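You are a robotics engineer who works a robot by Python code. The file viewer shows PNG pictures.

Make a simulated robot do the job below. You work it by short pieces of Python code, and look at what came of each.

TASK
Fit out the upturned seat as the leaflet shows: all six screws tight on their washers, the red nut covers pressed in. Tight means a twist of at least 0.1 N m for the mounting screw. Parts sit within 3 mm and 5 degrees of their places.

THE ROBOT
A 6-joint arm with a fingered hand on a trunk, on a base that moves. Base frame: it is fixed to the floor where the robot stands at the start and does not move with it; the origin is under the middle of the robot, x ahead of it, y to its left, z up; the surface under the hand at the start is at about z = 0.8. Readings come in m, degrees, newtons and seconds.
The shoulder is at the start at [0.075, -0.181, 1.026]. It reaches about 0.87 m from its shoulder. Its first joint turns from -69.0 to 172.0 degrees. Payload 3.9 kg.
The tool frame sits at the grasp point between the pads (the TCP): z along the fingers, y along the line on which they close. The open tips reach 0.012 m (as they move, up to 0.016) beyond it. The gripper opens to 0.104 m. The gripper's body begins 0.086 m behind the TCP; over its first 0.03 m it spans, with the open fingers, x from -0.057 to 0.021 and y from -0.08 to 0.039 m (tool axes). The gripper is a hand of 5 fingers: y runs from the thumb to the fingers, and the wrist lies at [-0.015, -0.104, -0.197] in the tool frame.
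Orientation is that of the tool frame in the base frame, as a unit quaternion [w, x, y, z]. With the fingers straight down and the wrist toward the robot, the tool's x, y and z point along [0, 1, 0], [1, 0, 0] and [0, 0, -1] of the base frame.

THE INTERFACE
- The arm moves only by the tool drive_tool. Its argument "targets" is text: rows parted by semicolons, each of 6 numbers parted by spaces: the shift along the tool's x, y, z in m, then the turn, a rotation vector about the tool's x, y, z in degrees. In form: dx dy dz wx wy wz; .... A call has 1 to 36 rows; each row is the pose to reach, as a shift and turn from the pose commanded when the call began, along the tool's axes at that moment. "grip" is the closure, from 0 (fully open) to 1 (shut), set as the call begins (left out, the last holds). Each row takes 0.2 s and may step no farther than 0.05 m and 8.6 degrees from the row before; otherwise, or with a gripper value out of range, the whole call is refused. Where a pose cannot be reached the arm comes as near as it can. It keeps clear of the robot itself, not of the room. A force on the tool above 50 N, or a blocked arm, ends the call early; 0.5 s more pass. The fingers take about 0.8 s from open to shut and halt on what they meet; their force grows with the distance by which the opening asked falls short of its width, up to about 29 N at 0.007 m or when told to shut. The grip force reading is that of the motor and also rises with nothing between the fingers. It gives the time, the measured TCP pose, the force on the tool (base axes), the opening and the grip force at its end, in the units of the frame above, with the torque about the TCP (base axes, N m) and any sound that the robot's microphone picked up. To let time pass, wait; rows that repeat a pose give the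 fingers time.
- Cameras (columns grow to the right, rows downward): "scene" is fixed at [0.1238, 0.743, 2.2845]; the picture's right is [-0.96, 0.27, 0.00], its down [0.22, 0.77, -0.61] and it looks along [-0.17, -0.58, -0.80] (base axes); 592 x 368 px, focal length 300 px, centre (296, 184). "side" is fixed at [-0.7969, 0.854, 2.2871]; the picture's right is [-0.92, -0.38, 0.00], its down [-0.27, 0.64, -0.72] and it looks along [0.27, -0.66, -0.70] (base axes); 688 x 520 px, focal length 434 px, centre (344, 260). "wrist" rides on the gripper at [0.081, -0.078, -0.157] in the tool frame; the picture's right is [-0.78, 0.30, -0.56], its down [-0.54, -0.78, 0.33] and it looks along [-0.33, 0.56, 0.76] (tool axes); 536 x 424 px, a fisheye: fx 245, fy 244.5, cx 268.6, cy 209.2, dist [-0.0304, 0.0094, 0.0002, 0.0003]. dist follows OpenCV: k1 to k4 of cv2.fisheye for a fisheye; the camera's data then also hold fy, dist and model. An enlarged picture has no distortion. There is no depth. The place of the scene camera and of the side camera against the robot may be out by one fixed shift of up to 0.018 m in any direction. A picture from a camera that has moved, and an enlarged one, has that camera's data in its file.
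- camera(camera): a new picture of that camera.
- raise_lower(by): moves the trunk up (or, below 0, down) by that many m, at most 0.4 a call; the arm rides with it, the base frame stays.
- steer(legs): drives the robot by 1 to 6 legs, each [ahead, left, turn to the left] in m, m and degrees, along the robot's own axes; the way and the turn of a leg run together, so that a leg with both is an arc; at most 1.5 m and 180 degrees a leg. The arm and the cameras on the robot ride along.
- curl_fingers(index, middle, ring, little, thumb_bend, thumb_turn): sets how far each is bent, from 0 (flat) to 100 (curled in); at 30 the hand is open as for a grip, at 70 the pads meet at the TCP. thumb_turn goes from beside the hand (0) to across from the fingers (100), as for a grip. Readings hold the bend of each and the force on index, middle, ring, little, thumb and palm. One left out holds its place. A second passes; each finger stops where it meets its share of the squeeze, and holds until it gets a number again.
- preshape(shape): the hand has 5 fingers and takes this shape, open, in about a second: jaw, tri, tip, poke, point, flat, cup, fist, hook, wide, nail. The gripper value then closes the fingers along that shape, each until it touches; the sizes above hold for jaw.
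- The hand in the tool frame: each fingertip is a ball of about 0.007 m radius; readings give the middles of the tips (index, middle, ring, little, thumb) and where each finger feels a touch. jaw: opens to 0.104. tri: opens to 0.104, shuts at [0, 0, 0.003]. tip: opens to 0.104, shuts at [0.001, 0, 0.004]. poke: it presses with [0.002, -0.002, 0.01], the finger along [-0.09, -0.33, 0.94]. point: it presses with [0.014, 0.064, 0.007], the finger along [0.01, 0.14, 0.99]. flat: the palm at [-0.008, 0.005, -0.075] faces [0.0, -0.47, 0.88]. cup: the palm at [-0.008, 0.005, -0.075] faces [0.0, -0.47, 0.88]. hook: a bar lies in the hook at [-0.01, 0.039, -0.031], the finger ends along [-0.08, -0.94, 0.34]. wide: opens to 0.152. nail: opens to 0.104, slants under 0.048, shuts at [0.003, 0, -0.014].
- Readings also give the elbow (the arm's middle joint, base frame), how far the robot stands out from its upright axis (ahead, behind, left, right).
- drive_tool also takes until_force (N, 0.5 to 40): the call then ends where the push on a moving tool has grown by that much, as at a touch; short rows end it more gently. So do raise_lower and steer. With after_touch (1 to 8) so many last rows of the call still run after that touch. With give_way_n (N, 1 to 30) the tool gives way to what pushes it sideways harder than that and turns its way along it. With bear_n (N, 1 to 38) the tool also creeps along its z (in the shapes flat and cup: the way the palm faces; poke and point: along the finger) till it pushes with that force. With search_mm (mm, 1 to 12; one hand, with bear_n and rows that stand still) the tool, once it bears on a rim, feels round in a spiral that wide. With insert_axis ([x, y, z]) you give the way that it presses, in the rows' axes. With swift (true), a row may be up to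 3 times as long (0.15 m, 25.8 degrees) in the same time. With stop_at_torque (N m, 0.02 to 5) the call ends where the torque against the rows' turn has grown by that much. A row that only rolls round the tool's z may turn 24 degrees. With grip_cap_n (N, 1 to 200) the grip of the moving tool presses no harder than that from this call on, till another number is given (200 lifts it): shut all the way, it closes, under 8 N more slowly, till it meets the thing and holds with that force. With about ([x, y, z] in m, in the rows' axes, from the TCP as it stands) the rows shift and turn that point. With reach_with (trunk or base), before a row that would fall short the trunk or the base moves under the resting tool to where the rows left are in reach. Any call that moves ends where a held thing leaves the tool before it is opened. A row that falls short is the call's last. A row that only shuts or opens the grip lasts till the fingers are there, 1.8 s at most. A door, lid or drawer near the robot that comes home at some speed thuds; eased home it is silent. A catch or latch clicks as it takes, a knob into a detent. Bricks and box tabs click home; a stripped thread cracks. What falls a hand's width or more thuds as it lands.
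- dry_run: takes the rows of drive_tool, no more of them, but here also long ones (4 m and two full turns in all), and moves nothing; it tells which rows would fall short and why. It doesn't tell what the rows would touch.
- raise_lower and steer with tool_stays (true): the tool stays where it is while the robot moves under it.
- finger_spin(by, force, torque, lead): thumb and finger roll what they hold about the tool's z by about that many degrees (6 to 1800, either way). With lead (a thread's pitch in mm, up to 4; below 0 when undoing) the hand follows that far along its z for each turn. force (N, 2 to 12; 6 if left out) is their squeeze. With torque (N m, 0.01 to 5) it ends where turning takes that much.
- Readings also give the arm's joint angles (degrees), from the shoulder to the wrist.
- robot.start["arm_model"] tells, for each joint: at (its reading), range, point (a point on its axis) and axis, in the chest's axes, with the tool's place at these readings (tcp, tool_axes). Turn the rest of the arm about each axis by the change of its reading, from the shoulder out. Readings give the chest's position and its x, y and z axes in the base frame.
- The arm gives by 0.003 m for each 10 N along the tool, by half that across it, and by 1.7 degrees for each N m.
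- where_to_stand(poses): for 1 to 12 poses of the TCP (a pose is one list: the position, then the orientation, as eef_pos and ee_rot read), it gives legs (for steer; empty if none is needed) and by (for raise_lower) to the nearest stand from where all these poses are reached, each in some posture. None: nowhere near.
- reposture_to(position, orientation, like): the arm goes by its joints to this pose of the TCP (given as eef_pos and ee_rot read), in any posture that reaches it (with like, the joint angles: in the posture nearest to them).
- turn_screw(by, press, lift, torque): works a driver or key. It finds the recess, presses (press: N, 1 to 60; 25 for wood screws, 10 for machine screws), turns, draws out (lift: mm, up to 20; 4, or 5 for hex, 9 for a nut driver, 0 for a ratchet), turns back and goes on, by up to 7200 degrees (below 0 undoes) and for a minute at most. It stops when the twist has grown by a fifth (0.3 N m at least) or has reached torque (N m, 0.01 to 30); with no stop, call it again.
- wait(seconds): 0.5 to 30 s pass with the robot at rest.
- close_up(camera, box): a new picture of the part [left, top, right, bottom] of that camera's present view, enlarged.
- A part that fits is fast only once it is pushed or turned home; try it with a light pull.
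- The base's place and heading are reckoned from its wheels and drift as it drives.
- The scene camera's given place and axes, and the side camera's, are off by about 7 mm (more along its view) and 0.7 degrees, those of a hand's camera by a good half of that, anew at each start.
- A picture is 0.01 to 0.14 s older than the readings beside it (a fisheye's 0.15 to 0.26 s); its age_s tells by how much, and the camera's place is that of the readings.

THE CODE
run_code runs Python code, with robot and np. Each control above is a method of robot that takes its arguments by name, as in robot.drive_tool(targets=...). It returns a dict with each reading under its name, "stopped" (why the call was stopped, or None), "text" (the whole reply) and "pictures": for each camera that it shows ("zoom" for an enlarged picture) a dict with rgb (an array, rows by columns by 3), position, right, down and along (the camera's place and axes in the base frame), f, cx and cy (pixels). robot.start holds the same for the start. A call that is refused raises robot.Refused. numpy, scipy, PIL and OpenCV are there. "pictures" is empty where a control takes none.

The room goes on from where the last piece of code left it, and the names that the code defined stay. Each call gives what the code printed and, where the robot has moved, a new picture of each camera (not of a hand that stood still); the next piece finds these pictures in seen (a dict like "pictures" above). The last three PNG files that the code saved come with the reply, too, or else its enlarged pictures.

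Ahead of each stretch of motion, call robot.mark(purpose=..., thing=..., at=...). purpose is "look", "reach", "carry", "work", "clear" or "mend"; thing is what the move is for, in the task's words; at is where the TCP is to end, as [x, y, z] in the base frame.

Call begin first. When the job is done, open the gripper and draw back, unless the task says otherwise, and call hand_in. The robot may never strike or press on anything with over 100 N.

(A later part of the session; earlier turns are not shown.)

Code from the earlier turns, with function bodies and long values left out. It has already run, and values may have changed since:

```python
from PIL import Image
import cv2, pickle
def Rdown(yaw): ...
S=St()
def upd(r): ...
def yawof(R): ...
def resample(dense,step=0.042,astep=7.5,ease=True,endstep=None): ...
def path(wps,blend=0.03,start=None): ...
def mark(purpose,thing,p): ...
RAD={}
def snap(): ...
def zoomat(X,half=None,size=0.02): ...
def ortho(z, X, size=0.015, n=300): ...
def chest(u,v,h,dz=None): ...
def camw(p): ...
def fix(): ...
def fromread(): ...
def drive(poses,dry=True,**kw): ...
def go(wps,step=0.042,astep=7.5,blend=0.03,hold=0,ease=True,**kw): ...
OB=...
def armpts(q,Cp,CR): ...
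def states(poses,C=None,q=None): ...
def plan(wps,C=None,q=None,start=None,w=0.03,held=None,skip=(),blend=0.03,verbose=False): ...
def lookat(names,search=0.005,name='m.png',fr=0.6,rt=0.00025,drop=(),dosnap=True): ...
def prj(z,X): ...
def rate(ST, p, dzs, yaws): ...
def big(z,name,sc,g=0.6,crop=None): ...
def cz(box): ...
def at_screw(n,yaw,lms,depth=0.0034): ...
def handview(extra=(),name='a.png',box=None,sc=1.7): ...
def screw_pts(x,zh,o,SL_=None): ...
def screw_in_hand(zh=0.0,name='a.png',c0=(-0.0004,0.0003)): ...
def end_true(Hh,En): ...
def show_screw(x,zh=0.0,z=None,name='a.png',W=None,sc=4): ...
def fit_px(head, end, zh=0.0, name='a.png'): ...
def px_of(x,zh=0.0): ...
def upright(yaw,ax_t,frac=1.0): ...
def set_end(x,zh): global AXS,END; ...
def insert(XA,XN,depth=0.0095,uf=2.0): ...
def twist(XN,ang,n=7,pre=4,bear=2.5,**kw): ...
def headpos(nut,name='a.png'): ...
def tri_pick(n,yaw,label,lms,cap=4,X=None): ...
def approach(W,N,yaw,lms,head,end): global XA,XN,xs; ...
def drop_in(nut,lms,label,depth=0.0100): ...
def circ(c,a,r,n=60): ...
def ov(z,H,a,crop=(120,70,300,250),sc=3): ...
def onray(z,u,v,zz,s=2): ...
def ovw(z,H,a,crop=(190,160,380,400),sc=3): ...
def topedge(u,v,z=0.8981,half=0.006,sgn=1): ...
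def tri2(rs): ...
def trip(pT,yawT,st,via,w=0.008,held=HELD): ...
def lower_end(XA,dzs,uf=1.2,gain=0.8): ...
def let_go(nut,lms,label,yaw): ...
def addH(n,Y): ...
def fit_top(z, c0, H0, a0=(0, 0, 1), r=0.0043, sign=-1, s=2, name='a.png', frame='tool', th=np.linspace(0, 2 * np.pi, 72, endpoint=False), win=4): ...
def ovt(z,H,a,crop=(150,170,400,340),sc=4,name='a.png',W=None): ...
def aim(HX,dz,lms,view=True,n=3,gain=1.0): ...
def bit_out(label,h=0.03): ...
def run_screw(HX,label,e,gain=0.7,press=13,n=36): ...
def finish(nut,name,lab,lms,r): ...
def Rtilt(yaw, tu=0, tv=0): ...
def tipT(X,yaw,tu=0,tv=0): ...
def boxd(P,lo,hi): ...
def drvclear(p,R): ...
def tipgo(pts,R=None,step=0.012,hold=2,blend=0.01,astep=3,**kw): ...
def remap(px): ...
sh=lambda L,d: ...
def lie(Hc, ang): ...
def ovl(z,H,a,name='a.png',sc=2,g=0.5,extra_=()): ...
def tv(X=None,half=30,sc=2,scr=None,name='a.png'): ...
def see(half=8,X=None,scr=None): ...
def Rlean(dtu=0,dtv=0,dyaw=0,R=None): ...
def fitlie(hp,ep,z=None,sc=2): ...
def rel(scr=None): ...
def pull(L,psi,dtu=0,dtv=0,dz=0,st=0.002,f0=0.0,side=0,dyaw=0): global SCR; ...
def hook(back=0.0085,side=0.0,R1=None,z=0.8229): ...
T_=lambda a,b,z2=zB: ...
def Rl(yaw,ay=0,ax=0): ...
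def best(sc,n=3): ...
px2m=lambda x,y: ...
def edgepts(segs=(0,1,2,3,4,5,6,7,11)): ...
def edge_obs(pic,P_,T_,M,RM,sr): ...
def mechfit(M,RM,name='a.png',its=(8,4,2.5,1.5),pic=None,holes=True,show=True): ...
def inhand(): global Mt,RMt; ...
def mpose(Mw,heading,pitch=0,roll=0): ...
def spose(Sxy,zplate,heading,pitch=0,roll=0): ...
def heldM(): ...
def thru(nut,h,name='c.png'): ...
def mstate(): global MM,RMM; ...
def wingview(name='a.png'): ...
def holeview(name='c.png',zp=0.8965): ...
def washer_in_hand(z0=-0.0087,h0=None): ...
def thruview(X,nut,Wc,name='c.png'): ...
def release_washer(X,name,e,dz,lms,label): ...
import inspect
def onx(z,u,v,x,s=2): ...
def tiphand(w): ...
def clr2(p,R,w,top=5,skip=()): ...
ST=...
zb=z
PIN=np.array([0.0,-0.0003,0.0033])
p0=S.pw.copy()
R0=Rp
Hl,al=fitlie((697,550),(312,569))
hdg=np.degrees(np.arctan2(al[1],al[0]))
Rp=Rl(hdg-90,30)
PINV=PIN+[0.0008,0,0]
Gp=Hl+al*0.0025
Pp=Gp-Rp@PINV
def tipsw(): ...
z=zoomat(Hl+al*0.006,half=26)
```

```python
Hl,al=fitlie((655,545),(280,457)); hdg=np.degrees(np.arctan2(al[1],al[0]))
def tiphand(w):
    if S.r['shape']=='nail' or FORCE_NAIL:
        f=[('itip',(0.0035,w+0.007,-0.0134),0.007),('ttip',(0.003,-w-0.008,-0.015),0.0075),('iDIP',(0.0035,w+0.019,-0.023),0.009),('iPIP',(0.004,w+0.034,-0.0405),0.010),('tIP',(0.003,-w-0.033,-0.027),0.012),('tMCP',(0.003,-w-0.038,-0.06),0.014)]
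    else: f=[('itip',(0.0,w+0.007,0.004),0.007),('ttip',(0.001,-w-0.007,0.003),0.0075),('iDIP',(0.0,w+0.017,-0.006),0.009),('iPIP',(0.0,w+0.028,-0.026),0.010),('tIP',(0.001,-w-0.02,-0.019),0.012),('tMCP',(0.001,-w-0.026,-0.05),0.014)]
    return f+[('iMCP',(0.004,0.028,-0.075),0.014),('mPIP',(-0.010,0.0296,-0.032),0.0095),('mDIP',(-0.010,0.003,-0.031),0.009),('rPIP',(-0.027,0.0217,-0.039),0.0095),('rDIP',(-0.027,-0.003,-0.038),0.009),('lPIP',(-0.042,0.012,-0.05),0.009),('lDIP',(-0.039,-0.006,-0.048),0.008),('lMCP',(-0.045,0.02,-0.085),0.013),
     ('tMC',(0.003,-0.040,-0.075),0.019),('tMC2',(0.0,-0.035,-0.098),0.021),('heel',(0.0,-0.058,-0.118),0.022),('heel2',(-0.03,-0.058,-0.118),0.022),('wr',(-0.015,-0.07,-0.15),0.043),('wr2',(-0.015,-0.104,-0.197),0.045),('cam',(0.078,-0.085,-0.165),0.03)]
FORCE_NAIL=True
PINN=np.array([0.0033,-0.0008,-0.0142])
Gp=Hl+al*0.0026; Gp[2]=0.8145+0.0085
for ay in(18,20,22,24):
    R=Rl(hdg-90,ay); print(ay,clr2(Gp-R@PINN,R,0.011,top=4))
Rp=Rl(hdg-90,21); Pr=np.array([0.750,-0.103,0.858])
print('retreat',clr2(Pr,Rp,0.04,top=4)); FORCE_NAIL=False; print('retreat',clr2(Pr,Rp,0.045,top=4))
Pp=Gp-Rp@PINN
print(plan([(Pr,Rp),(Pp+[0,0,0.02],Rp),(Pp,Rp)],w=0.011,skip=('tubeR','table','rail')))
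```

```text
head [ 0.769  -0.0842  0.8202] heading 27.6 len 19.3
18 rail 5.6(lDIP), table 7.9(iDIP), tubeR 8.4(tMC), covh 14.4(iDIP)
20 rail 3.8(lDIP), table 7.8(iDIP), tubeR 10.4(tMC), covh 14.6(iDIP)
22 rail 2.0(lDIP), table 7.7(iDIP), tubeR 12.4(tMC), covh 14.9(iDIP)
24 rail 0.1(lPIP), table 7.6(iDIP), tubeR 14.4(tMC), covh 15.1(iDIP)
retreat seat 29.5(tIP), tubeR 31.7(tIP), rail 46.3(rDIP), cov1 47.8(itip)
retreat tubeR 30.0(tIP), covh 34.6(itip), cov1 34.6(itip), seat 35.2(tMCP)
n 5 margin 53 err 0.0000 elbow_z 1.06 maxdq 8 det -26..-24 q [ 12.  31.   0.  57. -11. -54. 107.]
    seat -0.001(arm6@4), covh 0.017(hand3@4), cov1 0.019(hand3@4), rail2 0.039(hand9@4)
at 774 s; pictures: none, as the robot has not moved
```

```python
C=chest(); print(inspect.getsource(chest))
def armat(p,R):
    st=states(resample(path([(p+[0,0,0.03],R),(p,R)],0.01,(S.pw,S.Rw))),None,None)[-1]; A=armpts(st[2],*st[3]); return st[2].round(0),[(a[0].round(3).tolist(),round(OB['seat'](a[0][None])[0],3)) for a in A[5:]]
print('now',armat(S.pw,S.Rw))
for yw,ay,ax in[(hdg-90,20,0),(hdg-85,20,0),(hdg-90,20,3),(hdg-90,16,0)]:
    R=Rl(yw,ay,ax); print(round(yw),ay,ax,armat(Gp-R@PINN,R))
print(robot.start['arm_model'])
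z=robot.close_up(camera='scene',box=[110,160,230,260])['pictures']['zoom']; big(z,'a.png',1.6,0.8)
```

```text
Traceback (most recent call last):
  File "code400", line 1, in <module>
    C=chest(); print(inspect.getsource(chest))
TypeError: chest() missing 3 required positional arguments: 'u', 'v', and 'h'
at 774 s; pictures: none, as the robot has not moved
```

```python
def armat(p,R):
    st=states(resample(path([(p+[0,0,0.03],R),(p,R)],0.01,(S.pw,S.Rw))),None,None)[-1]; A=armpts(st[2],*st[3]); return st[2].round(0),[(a[0].round(3).tolist(),round(OB['seat'](a[0][None])[0],3)) for a in A[5:]]
print('now',armat(S.pw,S.Rw))
for yw,ay,ax in[(hdg-90,20,0),(hdg-85,20,0),(hdg-90,20,3),(hdg-90,16,0)]:
    R=Rl(yw,ay,ax); print(round(yw),ay,ax,armat(Gp-R@PINN,R))
print(robot.start['arm_model'])
z=robot.close_up(camera='scene',box=[110,160,230,260])['pictures']['zoom']; big(z,'a.png',1.6,0.8)
```

```text
now (array([  4.,  33.,   0.,  66., -12., -51., 119.]), [([0.532, -0.03, 0.966], np.float64(0.078)), ([0.594, -0.005, 0.947], np.float64(0.053)), ([0.622, -0.04, 0.99], np.float64(0.104)), ([0.656, -0.06, 0.952], np.float64(0.083))])
-62 20 0 (array([ 13.,  31.,   0.,  56., -10., -55., 106.]), [([0.563, -0.008, 0.969], np.float64(0.076)), ([0.627, 0.012, 0.949], np.float64(0.055)), ([0.652, -0.028, 0.989], np.float64(0.099)), ([0.681, -0.05, 0.947], np.float64(0.074))])
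-57 20 0 (array([ 11.,  32.,   0.,  58.,  -8., -52., 102.]), [([0.559, -0.018, 0.97], np.float64(0.078)), ([0.623, 0.003, 0.95], np.float64(0.056)), ([0.648, -0.039, 0.989], np.float64(0.102)), ([0.679, -0.058, 0.947], np.float64(0.079))])
-62 20 3 (array([ 13.,  32.,   0.,  57.,  -5., -55., 103.]), [([0.567, -0.014, 0.976], np.float64(0.083)), ([0.631, 0.007, 0.957], np.float64(0.063)), ([0.656, -0.037, 0.994], np.float64(0.106)), ([0.684, -0.057, 0.951], np.float64(0.081))])
-62 16 0 (array([ 15.,  30.,   0.,  54., -10., -58., 102.]), [([0.574, -0.0, 0.975], np.float64(0.081)), ([0.638, 0.019, 0.955], np.float64(0.061)), ([0.663, -0.023, 0.994], np.float64(0.102)), ([0.689, -0.046, 0.952], np.float64(0.074))])
{'at': [61.38, 112.68, 0.0, 86.94, 112.04, -101.21, -3.02], 'range': [[-66.0, 170.0], [-23.0, 147.0], [0.0, 0.0], [2.0, 144.0], [-164.0, 164.0], [-115.0, 115.0], [-172.0, 172.0]], 'point': [[0.0387, -0.1071, 0.0013], [0.0386, -0.1768, 0.0016], [0.0049, -0.2683, 0.0203], [-0.0595, -0.4817, 0.0902], [-0.0258, -0.5136, 0.1804], [0.0667, -0.5848, 0.3611], [0.1097, -0.5851, 0.3268]], 'axis': [[-0.0011, -1.0, 0.0042], [-0.4782, -0.0032, -0.8782], [0.0, 0.0, 0.0], [-0.8099, 0.3884, 0.4396], [0.4595, -0.0459, 0.887], [-0.0342, -0.9988, -0.034], [0.7813, -0.0055, -0.6242]], 'slides': [False, False, False, False, False, False, False], 'tcp': [0.2169, -0.5711, 0.1959], 'tool_axes': [[0.0013, 1.0, -0.0072], [0.9687, 0.0006, 0.2483], [0.2483, -0.0073, -0.9687]]}
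at 774 s; pictures: a.png
```

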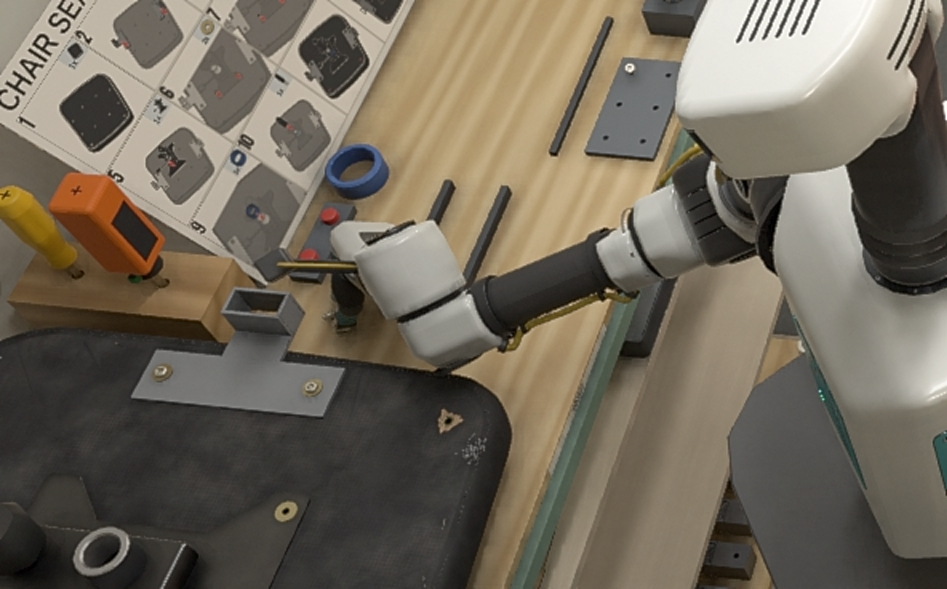

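```python
Rp=Rl(hdg-90,20); Pp=Gp-Rp@PINN
mark('mend','screw lying on the bench',Pp)
go([(S.pw+[-0.002,-0.001,0.012],S.Rw),(Pr,Rp)],step=0.02,astep=5,blend=0.005)
r=upd(robot.preshape(shape='nail')); print(r['fingertips'])
drive([(Pr+(Pp+[0,0,0.024]-Pr)*t,Rp) for t in(0.1,0.3,0.55,0.8)]+[(Pp+[0,0,dz],Rp) for dz in(0.022,0.014,0.007,0.004,0.004,0.004)],grip=0.79)
print(S.r['fingertips'])
snap(); lookat(['HRf2'],dosnap=False)
z=zoomat(Hl+al*0.006,half=28); S.zt=z; ovl(z,Hl,al,name='b.png',extra_=tipsw()); print('want',Pp)
```

```text
t 775.8 stopped: None | tcp [ 0.75   -0.1006  0.8589] yaw -62.4 z [ 0.296  0.153 -0.943] F [0.3, -0.4, 0.2] T [0.01, 0.02, -0.02] w 0.0205 gf 0.0 ff [0.1, 0.0, 0.1, 0.0, 0.0, 0.0] q [  1.  38.   0.  77.  -2. -67. 108.] 
[[0.0002, 0.0541, 0.0033], [-0.0088, -0.0037, -0.0475], [-0.0257, -0.0076, -0.0545], [-0.0367, -0.0089, -0.0616], [0.0007, -0.0584, 0.0014]]
t 779.8 stopped: None | tcp [ 0.7727 -0.0802  0.8111] yaw -62.4 z [ 0.296  0.153 -0.943] F [0.0, 0.6, -0.2] T [-0.01, 0.0, -0.01] w 0.0229 gf 0.1 ff [0.0, 0.0, 0.0, 0.0, 0.0, 0.0] q [ 12.  31.   0.  59. -10. -58. 106.] 
   > mean force: [0.11, -0.26, 0.14]
[[0.0027, 0.0172, -0.014], [-0.0089, -0.0033, -0.0472], [-0.0257, -0.0076, -0.0545], [-0.0366, -0.0083, -0.062], [0.0028, -0.0186, -0.0149]]
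HRf2 [1.2 0.1] r4.28 f0.76 | 
used ['HRf2'] | cmd [ 0.7732 -0.0829  0.8125]
dc [0.13 6.77 2.25 4.34 6.84 2.36] sd [0.41 0.35 0.77 0.88 0.75 1.12] rms mm 0.06 tips [1.8 0.6 1. ] T [ 1.2 -3.9  0.  -0.  -0.  16.5]
 view 244 dv [-0.39  0.16 -0.43 -0.04  0.51  0.22] rms 0.00 1
tool [ 0.775  -0.0808  0.8091] yaw -62.48 z [ 0.2996  0.1521 -0.9419] vs reading mm [ 2.4 -0.6 -1.9]
want [ 0.7732 -0.0829  0.8085]
at 780 s; pictures: scene, wrist, side, m.png, b.png
```

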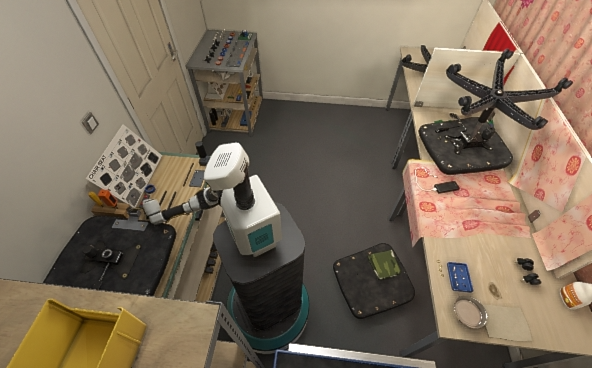

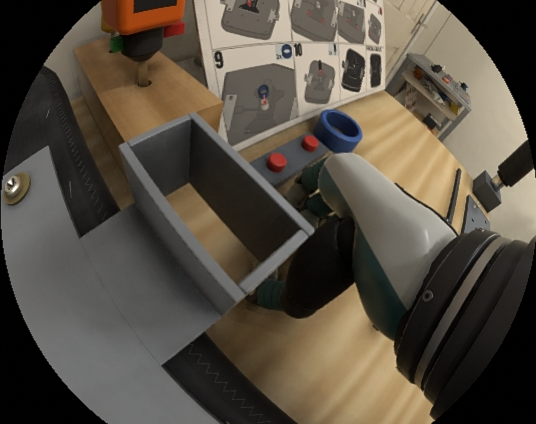

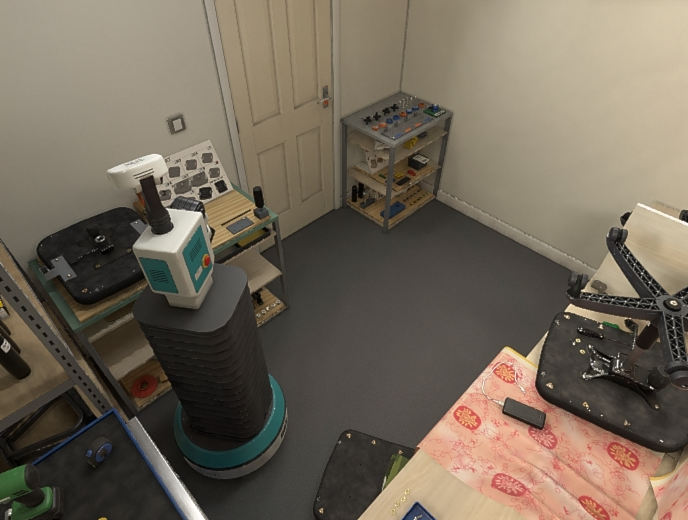

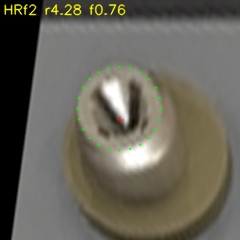

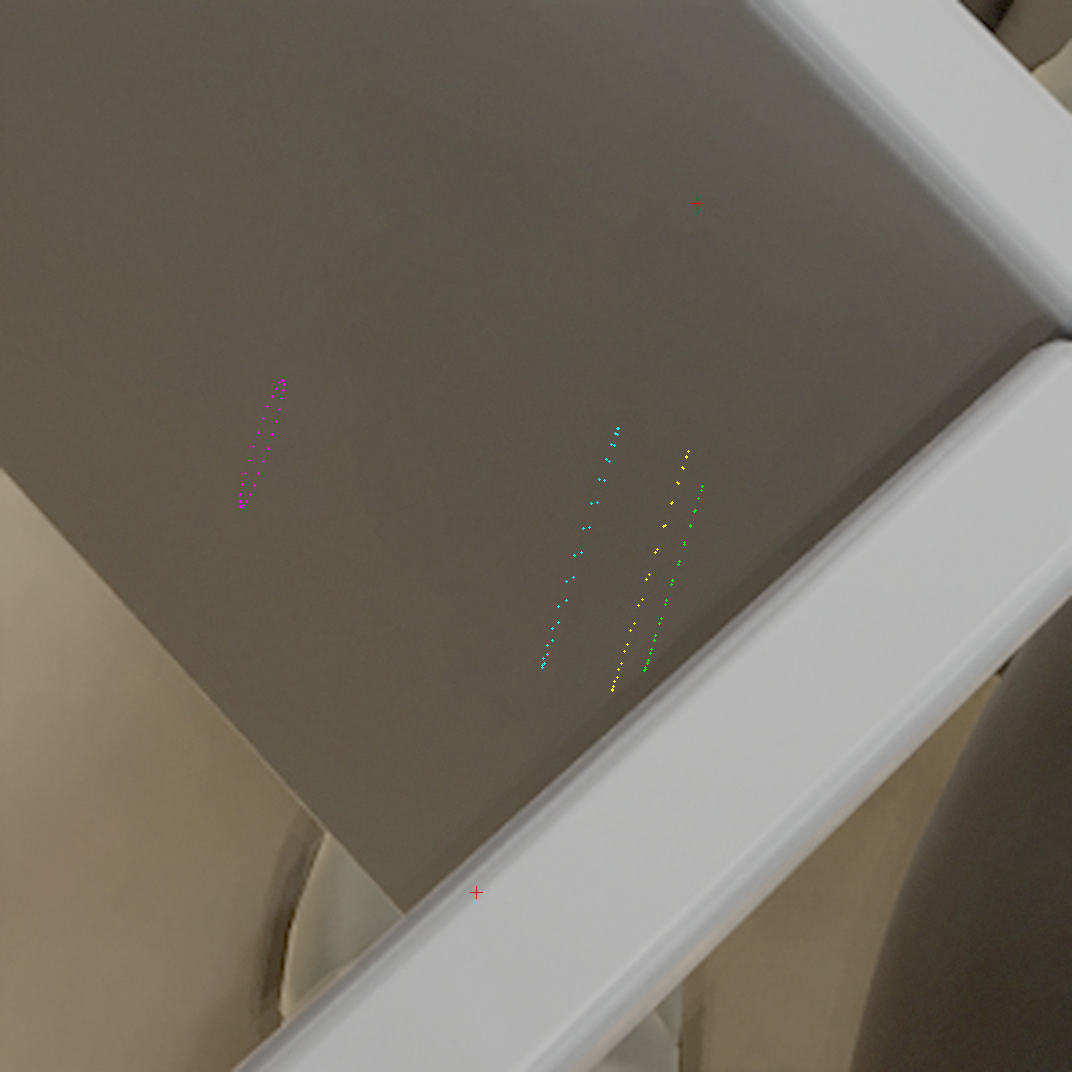

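```python
Xc=np.array([0.8175,-0.133,0.834])
zn=zoomat(Xc+[-0.004,0.008,-0.006],half=30)
ims=[]
for z in (zb,zn):
    n=500; size=0.025; im=ortho(z,Xc,size,n); v=np.clip(255*(im/255.)**0.6,0,255).astype('uint8').copy()
    for p in circ(Xc,np.array([0,0,1.]),0.0075,36): cv2.circle(v,(int(round(n/2-.5-(p[1]-Xc[1])/(2*size/n))),int(round(n/2-.5-(p[0]-Xc[0])/(2*size/n)))),1,(0,255,0),-1)
    ims.append(v); print(camw(z)[0])
Image.fromarray(np.hstack(ims)).save('a.png')
zc=zoomat(np.array([0.7545,-0.0366,0.93]),half=30); big(zc,'b.png',1.5,0.7); print((prj(zc,np.array([0.7545,-0.0366,0.93]))+.5)*1.5-.5)
```

```text
[ 0.7311 -0.0108  1.0253]
[0.7551 0.002  0.9787]
[387.6812 403.2504]
at 780 s; pictures: a.png, b.png
```

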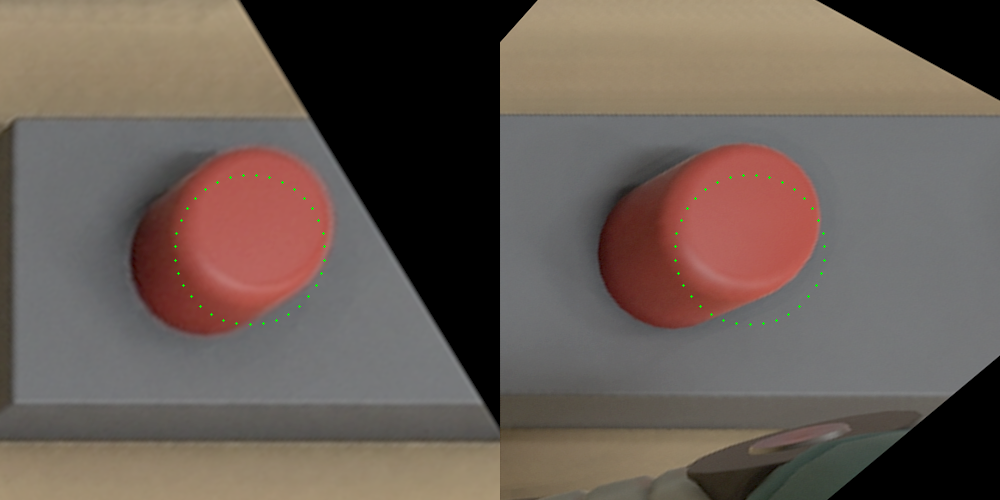

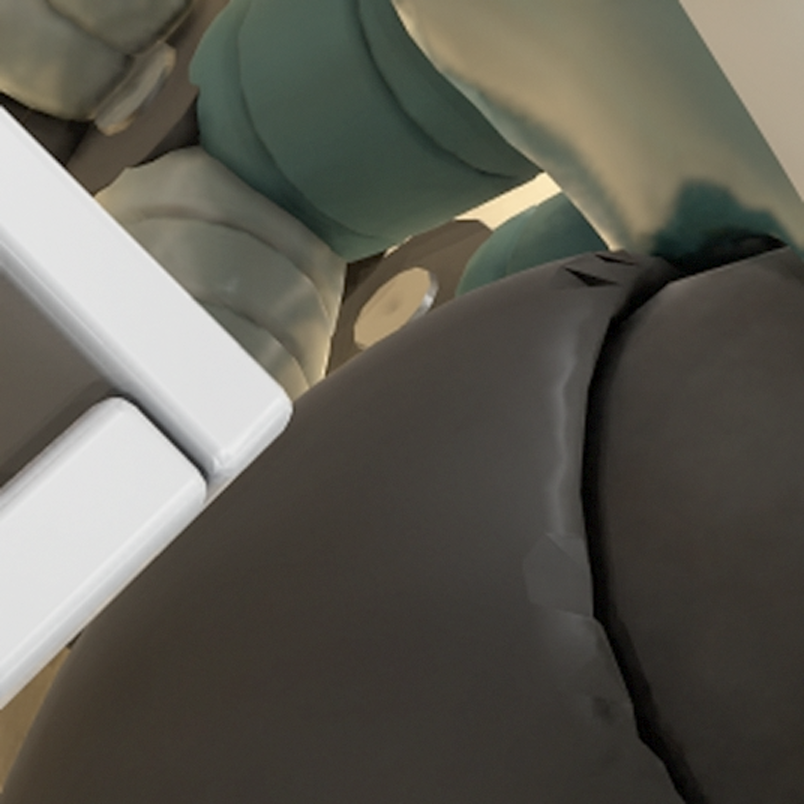

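```python
p=S.pw+[-0.0013,-0.0016,-0.001]; R0=S.Rw.copy()
drive([(p,R0)]*2,dry=False)
r=drive([(S.pw,S.Rw)]*5,dry=False,bear_n=3); print(r['fingertips'])
```

```text
t 780.5 stopped: None | tcp [ 0.7722 -0.0824  0.8113] yaw -62.4 z [ 0.296  0.153 -0.943] F [-0.2, 0.3, -0.2] T [-0.04, 0.0, -0.01] w 0.0234 gf 0.0 ff [0.1, 0.0, 0.0, 0.1, 0.0, 0.1] q [ 11.  31.   0.  60. -10. -58. 106.] 
t 781.7 stopped: None | tcp [ 0.7711 -0.0822  0.8096] yaw -62.4 z [ 0.298  0.154 -0.942] F [-0.2, -0.1, 3.1] T [0.05, 0.0, 0.01] w 0.0229 gf 0.1 ff [0.0, 0.1, 0.0, 0.1, 3.5, 0.0] q [ 12.  31.   0.  59. -11. -57. 106.] 
   > mean force: [0.12, -0.03, 0.72]
   > touch: [-, -, -, -, [-0.0004, -0.0205, -0.0082]]
[[0.0027, 0.0172, -0.014], [-0.0089, -0.0033, -0.0472], [-0.0257, -0.0076, -0.0545], [-0.0366, -0.0083, -0.062], [0.0028, -0.0186, -0.0149]]
at 782 s; pictures: scene, wrist, side
```

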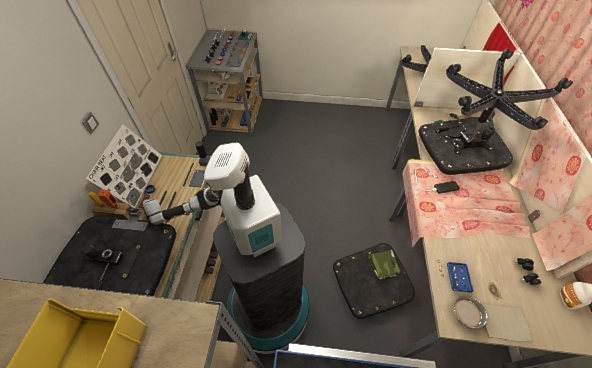

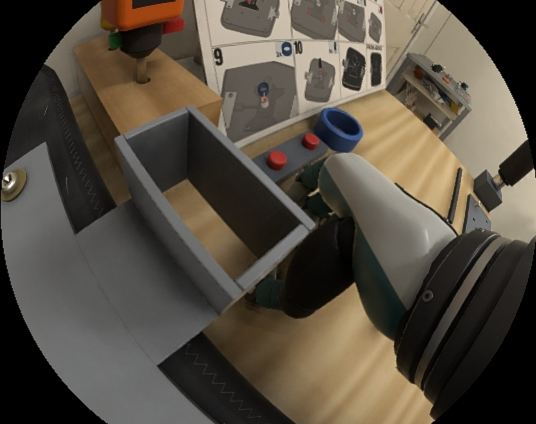

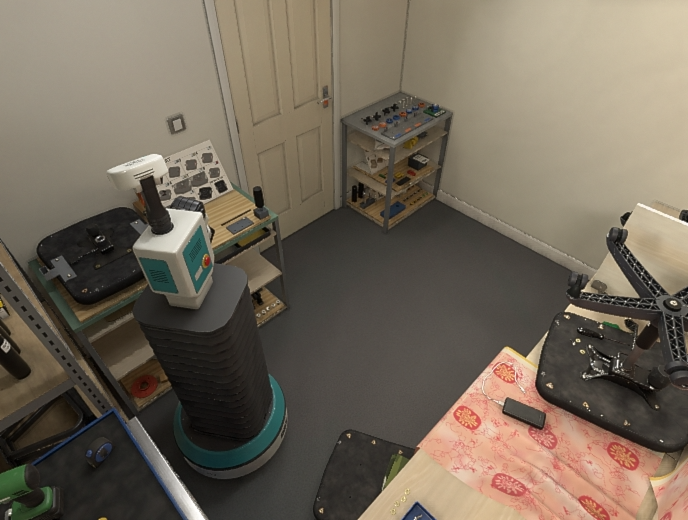

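```python
snap(); lookat(['HRf2'],dosnap=False)
zn=zoomat(Xc+[-0.004,0.008,-0.006],half=30)
def orth2(zs,X,r,size=0.025,n=500,name='a.png'):
    ims=[]
    for z in zs:
        im=ortho(z,X,size,n); v=np.clip(255*(im/255.)**0.6,0,255).astype('uint8').copy()
        for p in circ(X,np.array([0,0,1.]),r,36): cv2.circle(v,(int(round(n/2-.5-(p[1]-X[1])/(2*size/n))),int(round(n/2-.5-(p[0]-X[0])/(2*size/n)))),1,(0,255,0),-1)
        ims.append(v); print(camw(z)[0])
    Image.fromarray(np.hstack(ims)).save(name)
orth2([zb,zn],np.array([0.8205,-0.1338,0.834]),0.0075)
zc=zoomat(np.array([0.7545,-0.0366,0.93]),half=30); big(zc,'b.png',1.5,0.7); print((prj(zc,np.array([0.7545,-0.0366,0.93]))+.5)*1.5-.5)
print('head mid in tool',S.Rw.T@(Hl+al*0.0026-S.pw)*1000,'want x',(S.Rw.T@(Hl+al*0.0026-Pp))*1000)
```

```text
used [] | cmd [ 0.7711 -0.0822  0.8096]
tool [ 0.7743 -0.0818  0.8074] yaw -62.41 z [ 0.3002  0.1545 -0.9413] vs reading mm [ 3.2  0.4 -2.3]
[ 0.7311 -0.0108  1.0253]
[0.7542 0.0006 0.9772]
[384.6736 397.0952]
head mid in tool [  1.0822  -0.2294 -12.7538] want x [  2.1394  -0.7765 -11.1626]
at 782 s; pictures: a.png, b.png
```

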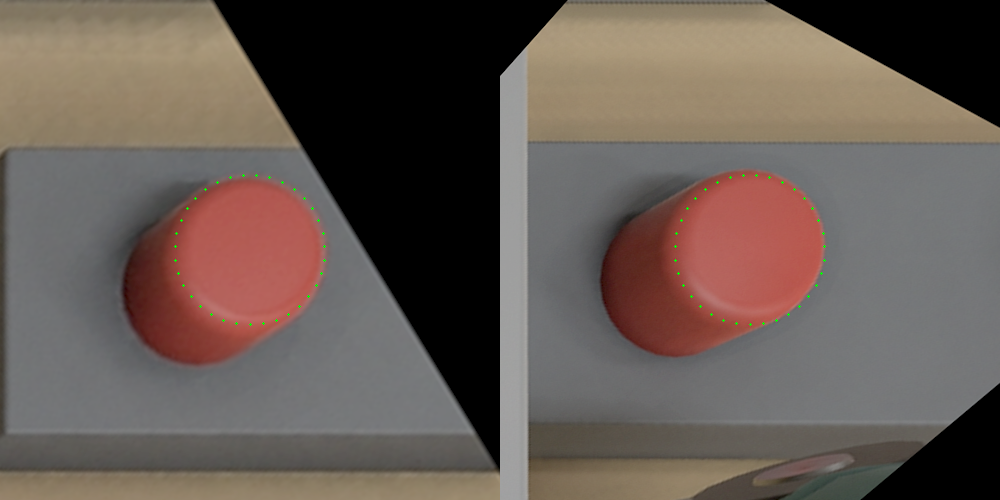

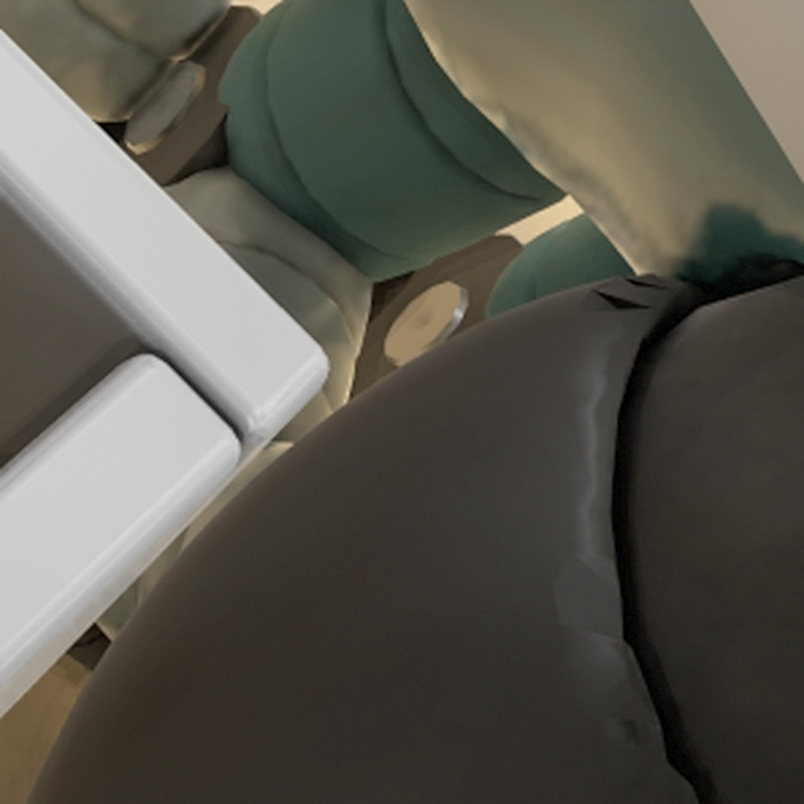

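```python
R0=S.Rw.copy()
r=drive([(S.pw,S.Rw)]*4,dry=False,bear_n=3,grip=1.0,grip_cap_n=5); print(r['fingertips'])
```

```text
t 783.3 stopped: None | tcp [ 0.7711 -0.0817  0.8092] yaw -62.4 z [ 0.297  0.151 -0.943] F [0.8, 0.1, 2.9] T [-0.05, 0.02, 0.03] w 0.0056 gf 4.9 ff [1.6, 0.0, 0.0, 0.1, 1.8, 0.1] q [ 12.  30.   0.  58. -11. -57. 106.] 
   > mean force: [0.01, 0.12, 3.28]
   > touch: [[0.0015, 0.0029, -0.0144], -, -, -, [0.0023, -0.0085, -0.0138]]
[[0.004, 0.007, -0.0142], [-0.0086, -0.0047, -0.0507], [-0.0247, -0.0075, -0.0583], [-0.0363, -0.0077, -0.0653], [0.003, -0.0127, -0.0156]]
at 783 s; pictures: scene, wrist, side
```

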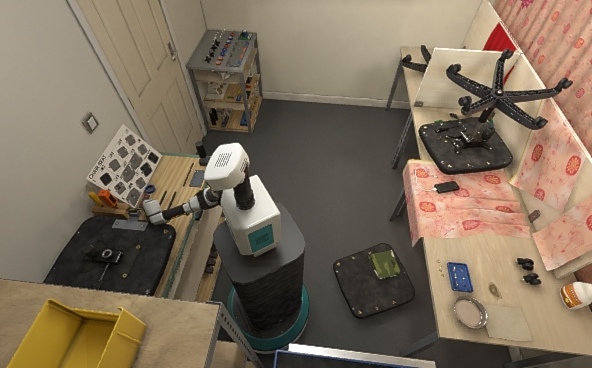

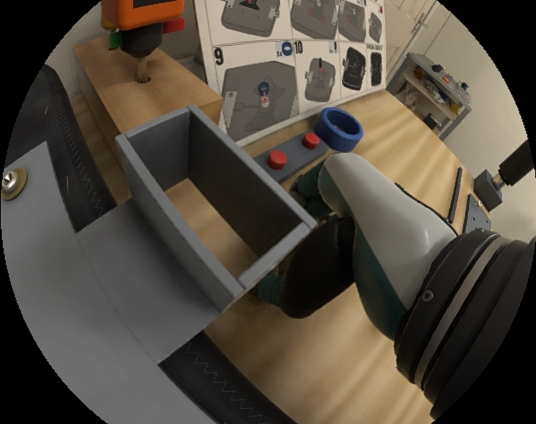

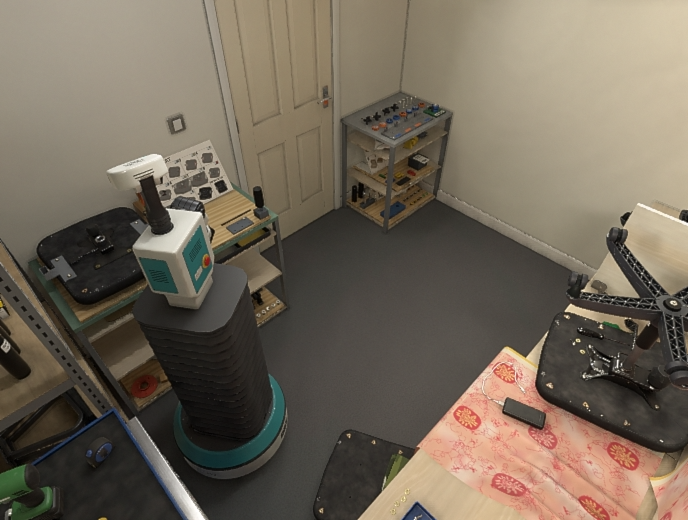

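```python
p0=S.pw.copy(); mark('carry','screw for the mechanism',p0+[-0.016,-0.014,0.035])
drive([(p0+d,R0) for d in([0,0,0.002],[0,0,0.005],[-0.001,-0.001,0.010],[-0.005,-0.004,0.018],[-0.011,-0.009,0.027],[-0.015,-0.013,0.033],[-0.016,-0.014,0.035],[-0.016,-0.014,0.035])],dry=False)
print(S.r['fingertips'])
snap(); fix()
S.zs=cz([238,205,302,269]); big(S.zs,'a.png',2,0.6)
```

```text
t 785.1 stopped: None | tcp [ 0.7565 -0.0958  0.8419] yaw -62.4 z [ 0.296  0.153 -0.943] F [-0.3, -0.5, 0.0] T [-0.02, 0.02, -0.03] w 0.0 gf 3.1 ff [2.3, 0.1, 0.0, 0.0, 2.0, 0.0] q [  4.  36.   0.  72.  -5. -64. 107.] 
   > touch: [[0.0031, -0.002, -0.0092], -, -, -, [0.0023, -0.0059, -0.0095]]
[[0.0049, 0.0039, -0.0142], [-0.0086, -0.0031, -0.0541], [-0.0256, -0.0063, -0.0613], [-0.0369, -0.007, -0.0662], [0.0038, -0.0111, -0.016]]
tool [ 0.7573 -0.0953  0.8418] yaw -62.44 z [ 0.3007  0.1549 -0.9411] vs reading mm [ 0.8  0.5 -0.1]
at 785 s; pictures: scene, wrist, side, a.png
```

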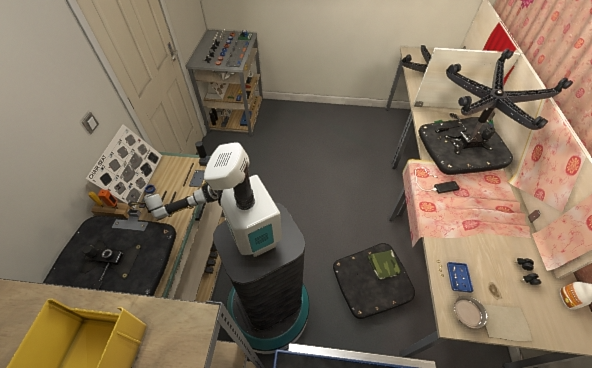

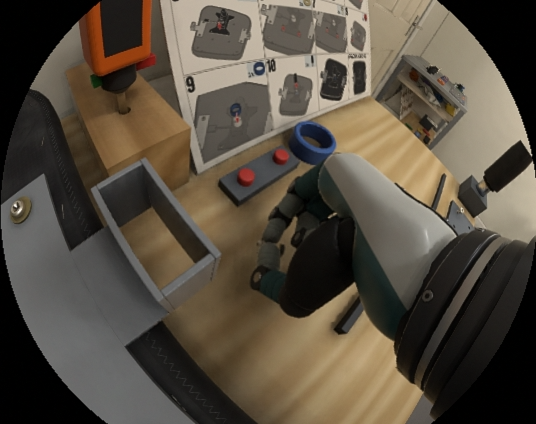

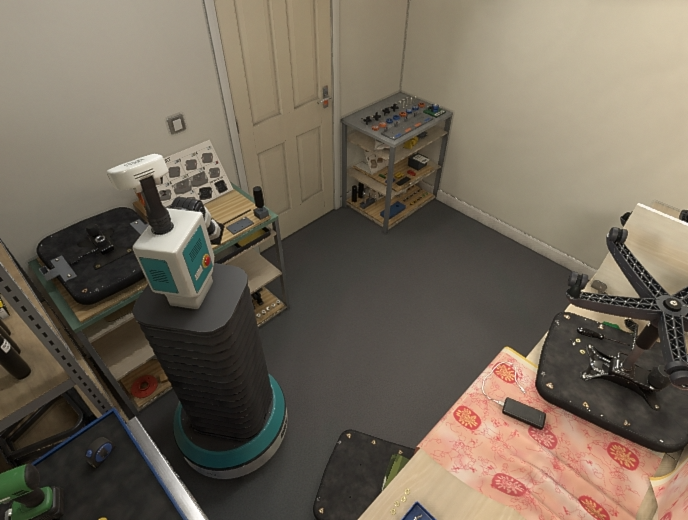

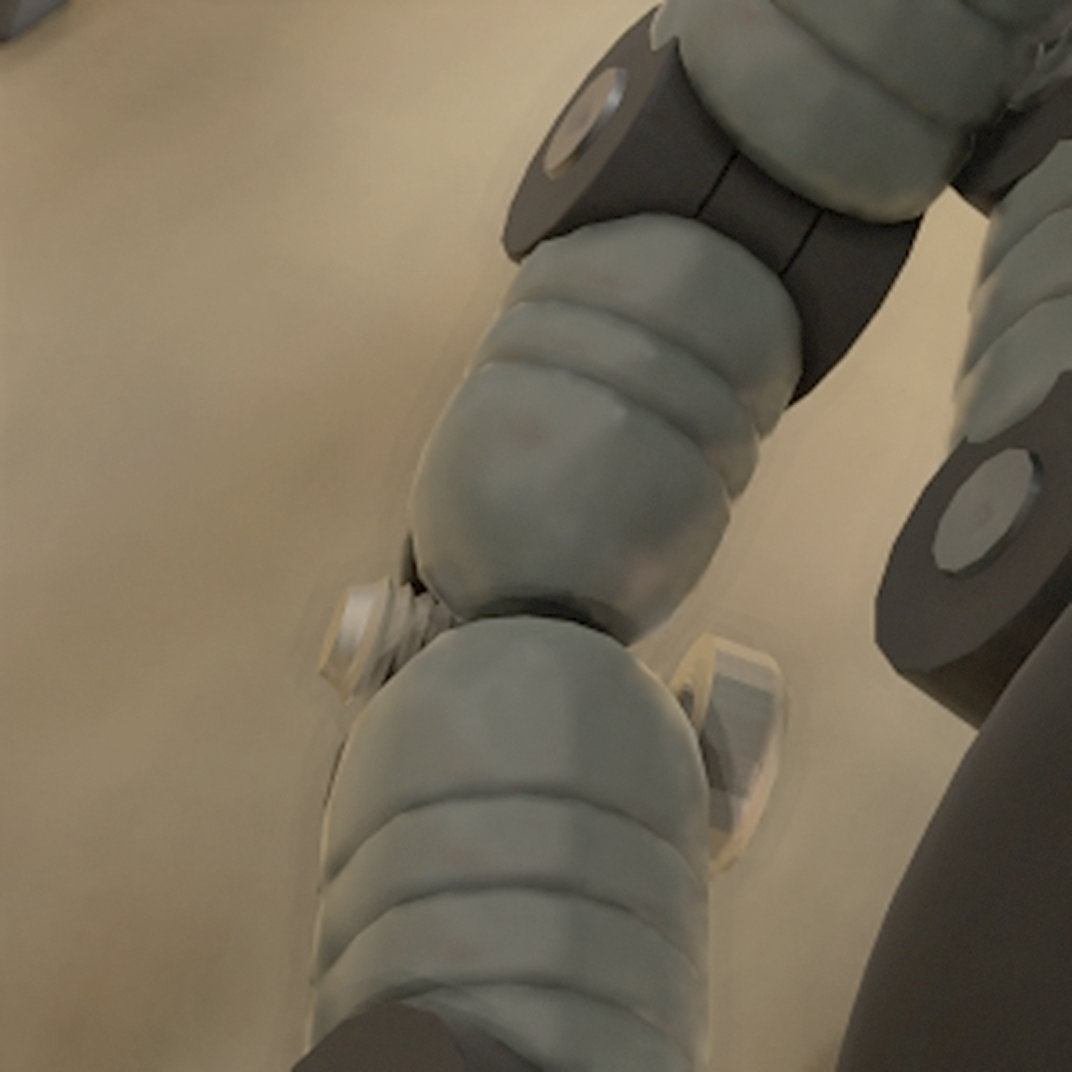

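```python
print(RAD.get('p1'))
for yw in(0,15,30,45,60,75):
    o=[]
    for P_,ay in(((0.615,0.15,0.903),30),((0.615,0.15,0.903),0),((0.6865,0.157,0.908),-49)):
        R=Rl(yw,ay); sc=rate(ST[-1:],np.array(P_)-R@PINN,[0,0.03],[R]); o.append(round(sc[0,0]))
    R=Rl(yw,30); R2=Rl(yw,-49)
    print(yw,o,clr2(np.array([0.615,0.15,0.903])-R@PINN,R,0.011,top=3),'|',clr2(np.array([0.6865,0.157,0.908])-R2@PINN,R2,0.006,top=3))
zz=zoomat(np.array([0.60,0.05,0.894]),half=90)
print(zz is None)
```

```text
0.00335
0 [23, 31, 21] seat 5.5(rDIP), table 85.0(rDIP), mbox 93.0(iPIP) | seat 10.6(iDIP), mbox 18.4(iPIP), sock 40.4(iMCP)
15 [22, 31, 21] seat 5.5(rDIP), mbox 84.4(iPIP), table 85.0(rDIP) | seat 10.6(iDIP), mbox 15.3(iPIP), sock 47.4(iPIP)
30 [23, 29, 23] seat 5.5(rDIP), mbox 79.6(iPIP), table 85.0(rDIP) | seat 10.6(iDIP), mbox 20.3(iPIP), sock 51.1(iPIP)
45 [29, 28, 26] seat 5.5(rDIP), mbox 79.5(iPIP), table 85.0(rDIP) | seat 10.6(iDIP), mbox 30.1(iPIP), sock 58.8(iPIP)
60 [37, 29, 31] seat 5.5(rDIP), mbox 76.3(lMCP), table 85.0(rDIP) | seat 10.6(iDIP), mbox 37.5(mPIP), sock 68.4(mPIP)
75 [25, 31, 28] seat 5.5(rDIP), mbox 58.7(lMCP), tubeR 81.4(wr) | seat 10.6(iDIP), mbox 44.2(mPIP), sock 74.5(mPIP)
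True
at 785 s; pictures: none, as the robot has not moved
```

```python
RS=Rdown(55); PS=np.array([0.620,0.135,0.8965])
wps=[(S.pw-S.Rw[:,2]*0.07+[0,-0.01,0],S.Rw),(np.array([0.66,-0.03,0.975]),Rl(-15,8)),(PS+[0,0,0.05],RS),(PS,RS)]
print(plan(wps,w=0.003))
for p,R in resample(path(wps,0.03,(S.pw,S.Rw)),0.03,8)[:8]: print(p.round(3),round(yawof(R)),clr2(p,R,0.003,top=2))
mark('mend','screw for the mechanism',PS)
go(wps,step=0.03,astep=6.5,hold=2)
print(S.r['fingertips'])
lookat(['CR','WML','HRn2'],drop=('WML',))
S.zs=cz([238,205,302,269]); big(S.zs,'a.png',2,0.5)
```

```text
n 20 margin 23 err 0.0490 elbow_z 1.06 maxdq 22 det -26..4 q [ -3.  35.   0. 109.  42. -66. -10.]
    seat 0.009(tip@19), tubeR 0.032(hand8@0), rail 0.040(tip@0), table 0.050(tip@0)
[ 0.753 -0.099  0.854] -62 tubeR 28.5(tIP), rail 38.8(ttip)
[ 0.745 -0.108  0.881] -62 tubeR 39.6(tIP), rail 61.0(ttip)
[ 0.733 -0.108  0.907] -59 tubeR 50.0(tIP), seat 77.5(tIP)
[ 0.719 -0.096  0.923] -52 tubeR 59.6(ttip), seat 77.9(tIP)
[ 0.707 -0.083  0.934] -44 tubeR 60.3(itip), seat 77.3(tIP)
[ 0.694 -0.069  0.945] -36 tubeR 60.9(itip), seat 79.6(tIP)
[ 0.682 -0.055  0.956] -29 tubeR 66.5(iDIP), seat 84.4(tIP)
[ 0.67  -0.041  0.965] -21 tubeR 75.4(iDIP), seat 90.3(tIP)
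DRY: would fall short: row 8, 9, 10, 11, 12, 13, 14, 15, 16 (row 8: the arm can't take that pose from this posture; short by 0.018 m and 7.0 degrees; another posture of the arm reaches the last pose; with reach_with the robot looks for a place from which the rows are in reach)
fingertips at the last pose, as now bent (base frame): [[0.623, -0.107, 0.911], [0.625, -0.123, 0.951], [0.631, -0.138, 0.958], [0.636, -0.149, 0.964], [0.612, -0.117, 0.913]]
Traceback (most recent call last):
  File "code409", line 6, in <module>
    go(wps,step=0.03,astep=6.5,hold=2)
    ~~^^^^^^^^^^^^^^^^^^^^^^^^^^^^^^^^
  File "code30", line 55, in go
    ps=resample(path(wps,blend,(S.pw,S.Rw)),step,astep,ease); ps+=[ps[-1]]*hold; return drive(ps,**kw)
                                                                                        ~~~~~^^^^^^^^^
  File "code30", line 49, in drive
    if not d.startswith('every row is in reach'): print('DRY:',d); raise RuntimeError('dry run')
                                                                   ^^^^^^^^^^^^^^^^^^^^^^^^^^^^^
RuntimeError: dry run
at 785 s; pictures: scene, wrist, side
```

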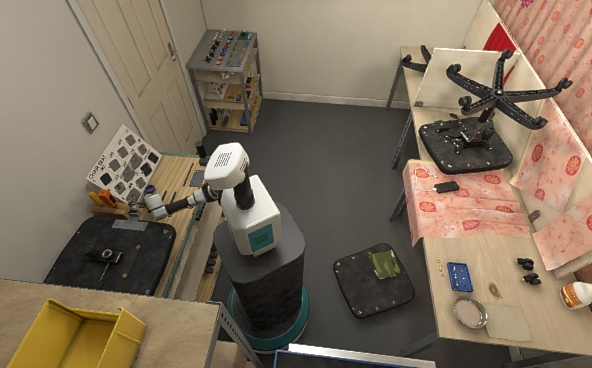

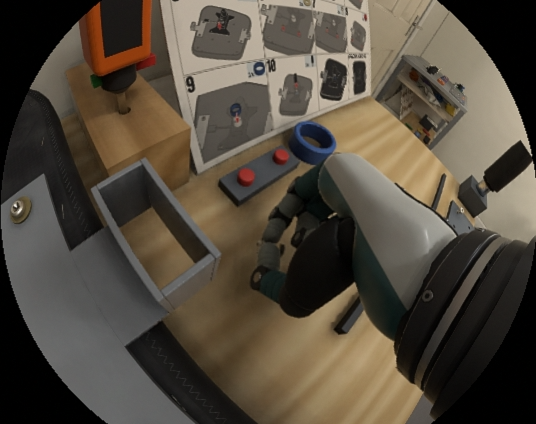

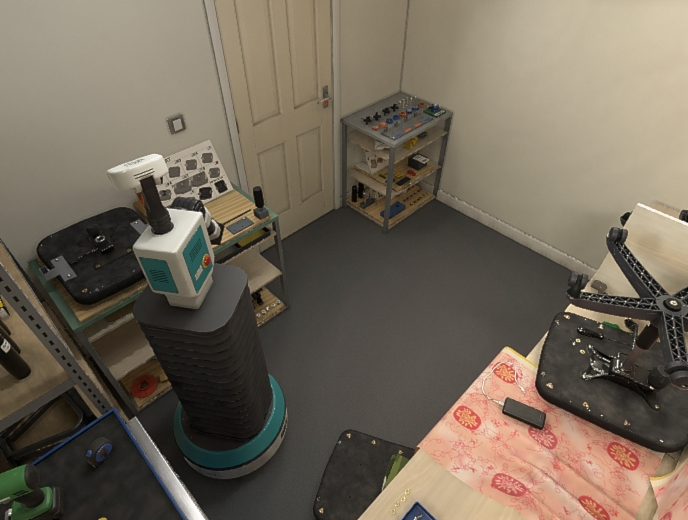

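```python
for via in ([(np.array([0.705,0.04,0.985]),Rl(-25,8)),(np.array([0.665,0.12,0.96]),Rl(15,0))],[(np.array([0.71,0.04,0.985]),Rl(-28,8)),(np.array([0.68,0.125,0.965]),Rl(15,0))]):
    wps=[(S.pw-S.Rw[:,2]*0.09+[0,-0.005,0],S.Rw)]+via+[(PS+[0.005,0,0.03],RS),(PS,RS)]
    print(plan(wps,w=0.003))
for p,R in resample(path(wps,0.03,(S.pw,S.Rw)),0.03,8)[:10]: print(p.round(3),round(yawof(R)),clr2(p,R,0.003,top=2))
```

```text
n 20 margin 29 err 0.0001 elbow_z 1.05 maxdq 11 det -26..-15 q [ -3.  35.   0. 109.  42. -66. -10.]
    seat 0.009(tip@19), tubeR 0.031(hand8@0), rail 0.041(tip@0), table 0.051(tip@0)
n 20 margin 27 err 0.0001 elbow_z 1.05 maxdq 11 det -26..-16 q [ -3.  35.   0. 109.  42. -66. -10.]
    seat 0.009(tip@19), tubeR 0.031(hand8@0), rail 0.041(tip@0), table 0.051(tip@0)
[ 0.753 -0.098  0.854] -62 tubeR 27.6(tIP), rail 39.2(ttip)
[ 0.744 -0.104  0.882] -62 tubeR 37.2(tIP), rail 62.1(ttip)
[ 0.736 -0.109  0.91 ] -62 tubeR 46.9(tIP), seat 78.5(tIP)
[ 0.728 -0.095  0.933] -58 tubeR 51.0(tIP), seat 81.5(tIP)
[ 0.724 -0.068  0.944] -52 tubeR 42.8(ttip), seat 75.1(tIP)
[ 0.721 -0.04   0.955] -46 tubeR 37.5(itip), seat 76.5(tIP)
[ 0.717 -0.013  0.965] -40 tubeR 46.4(itip), seat 85.6(tIP)
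[0.713 0.015 0.975] -34 tubeR 57.4(itip), seat 95.9(iDIP)
[0.708 0.04  0.981] -26 tubeR 71.6(iDIP), seat 101.1(iDIP)
[0.703 0.059 0.98 ] -18 tubeR 80.0(mPIP), seat 100.5(iDIP)
at 785 s; pictures: none, as the robot has not moved
```

```python
wps=[(S.pw-S.Rw[:,2]*0.09+[0,-0.005,0],S.Rw),(np.array([0.705,0.04,0.985]),Rl(-25,8)),(np.array([0.665,0.12,0.96]),Rl(15,0)),(PS+[0.005,0,0.03],RS),(PS,RS)]
go(wps,step=0.034,astep=7,hold=2)
print(S.r['fingertips'])
lookat(['CR','CL','HRn2'])
S.zs=cz([238,205,302,269]); big(S.zs,'a.png',2,0.5)
```

```text
t 789.9 stopped: None | tcp [0.6184 0.1342 0.8969] yaw 55.0 z [ 0.002  0.002 -1.   ] F [0.2, 0.7, 0.7] T [-0.01, 0.0, -0.03] w 0.0 gf 2.6 ff [3.3, 0.0, 0.0, 0.0, 2.9, 0.0] q [ -4.  36.   0. 110.  42. -65.  -9.] 
   > mean force: [-0.27, -0.25, 0.08]
   > touch: [[0.0022, -0.0023, -0.0091], -, -, -, [0.0018, -0.0063, -0.01]]
[[0.0037, 0.0029, -0.0138], [-0.0082, -0.0031, -0.0545], [-0.0256, -0.0063, -0.0613], [-0.0368, -0.0073, -0.0674], [0.0038, -0.0111, -0.016]]
CR [ 1.3 -1.3] r3.60 f0.93 | CL [ 0.5 -2. ] r3.55 f0.90 | HRn2 [ 1.8 -1.2] r4.34 f0.90 | 
used ['CR', 'CL', 'HRn2'] | cmd [0.62   0.135  0.8965]
dc [0.1  6.76 2.26 4.38 6.83 2.32] sd [0.4  0.35 0.77 0.88 0.75 1.11] rms mm 0.06 tips [1.7 0.6 1.1] T [ 0.9 -3.3  0.   0.  -0.  15.9]
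 view 247 dv [-0.72  0.7  -0.17  2.11  0.89 -0.7 ] rms 0.00 3
tool [0.6194 0.1341 0.8966] yaw 55.00 z [ 0.0014  0.0056 -1.    ] vs reading mm [ 1.2 -0.3 -0.4]
at 790 s; pictures: scene, wrist, side, m.png, a.png
```

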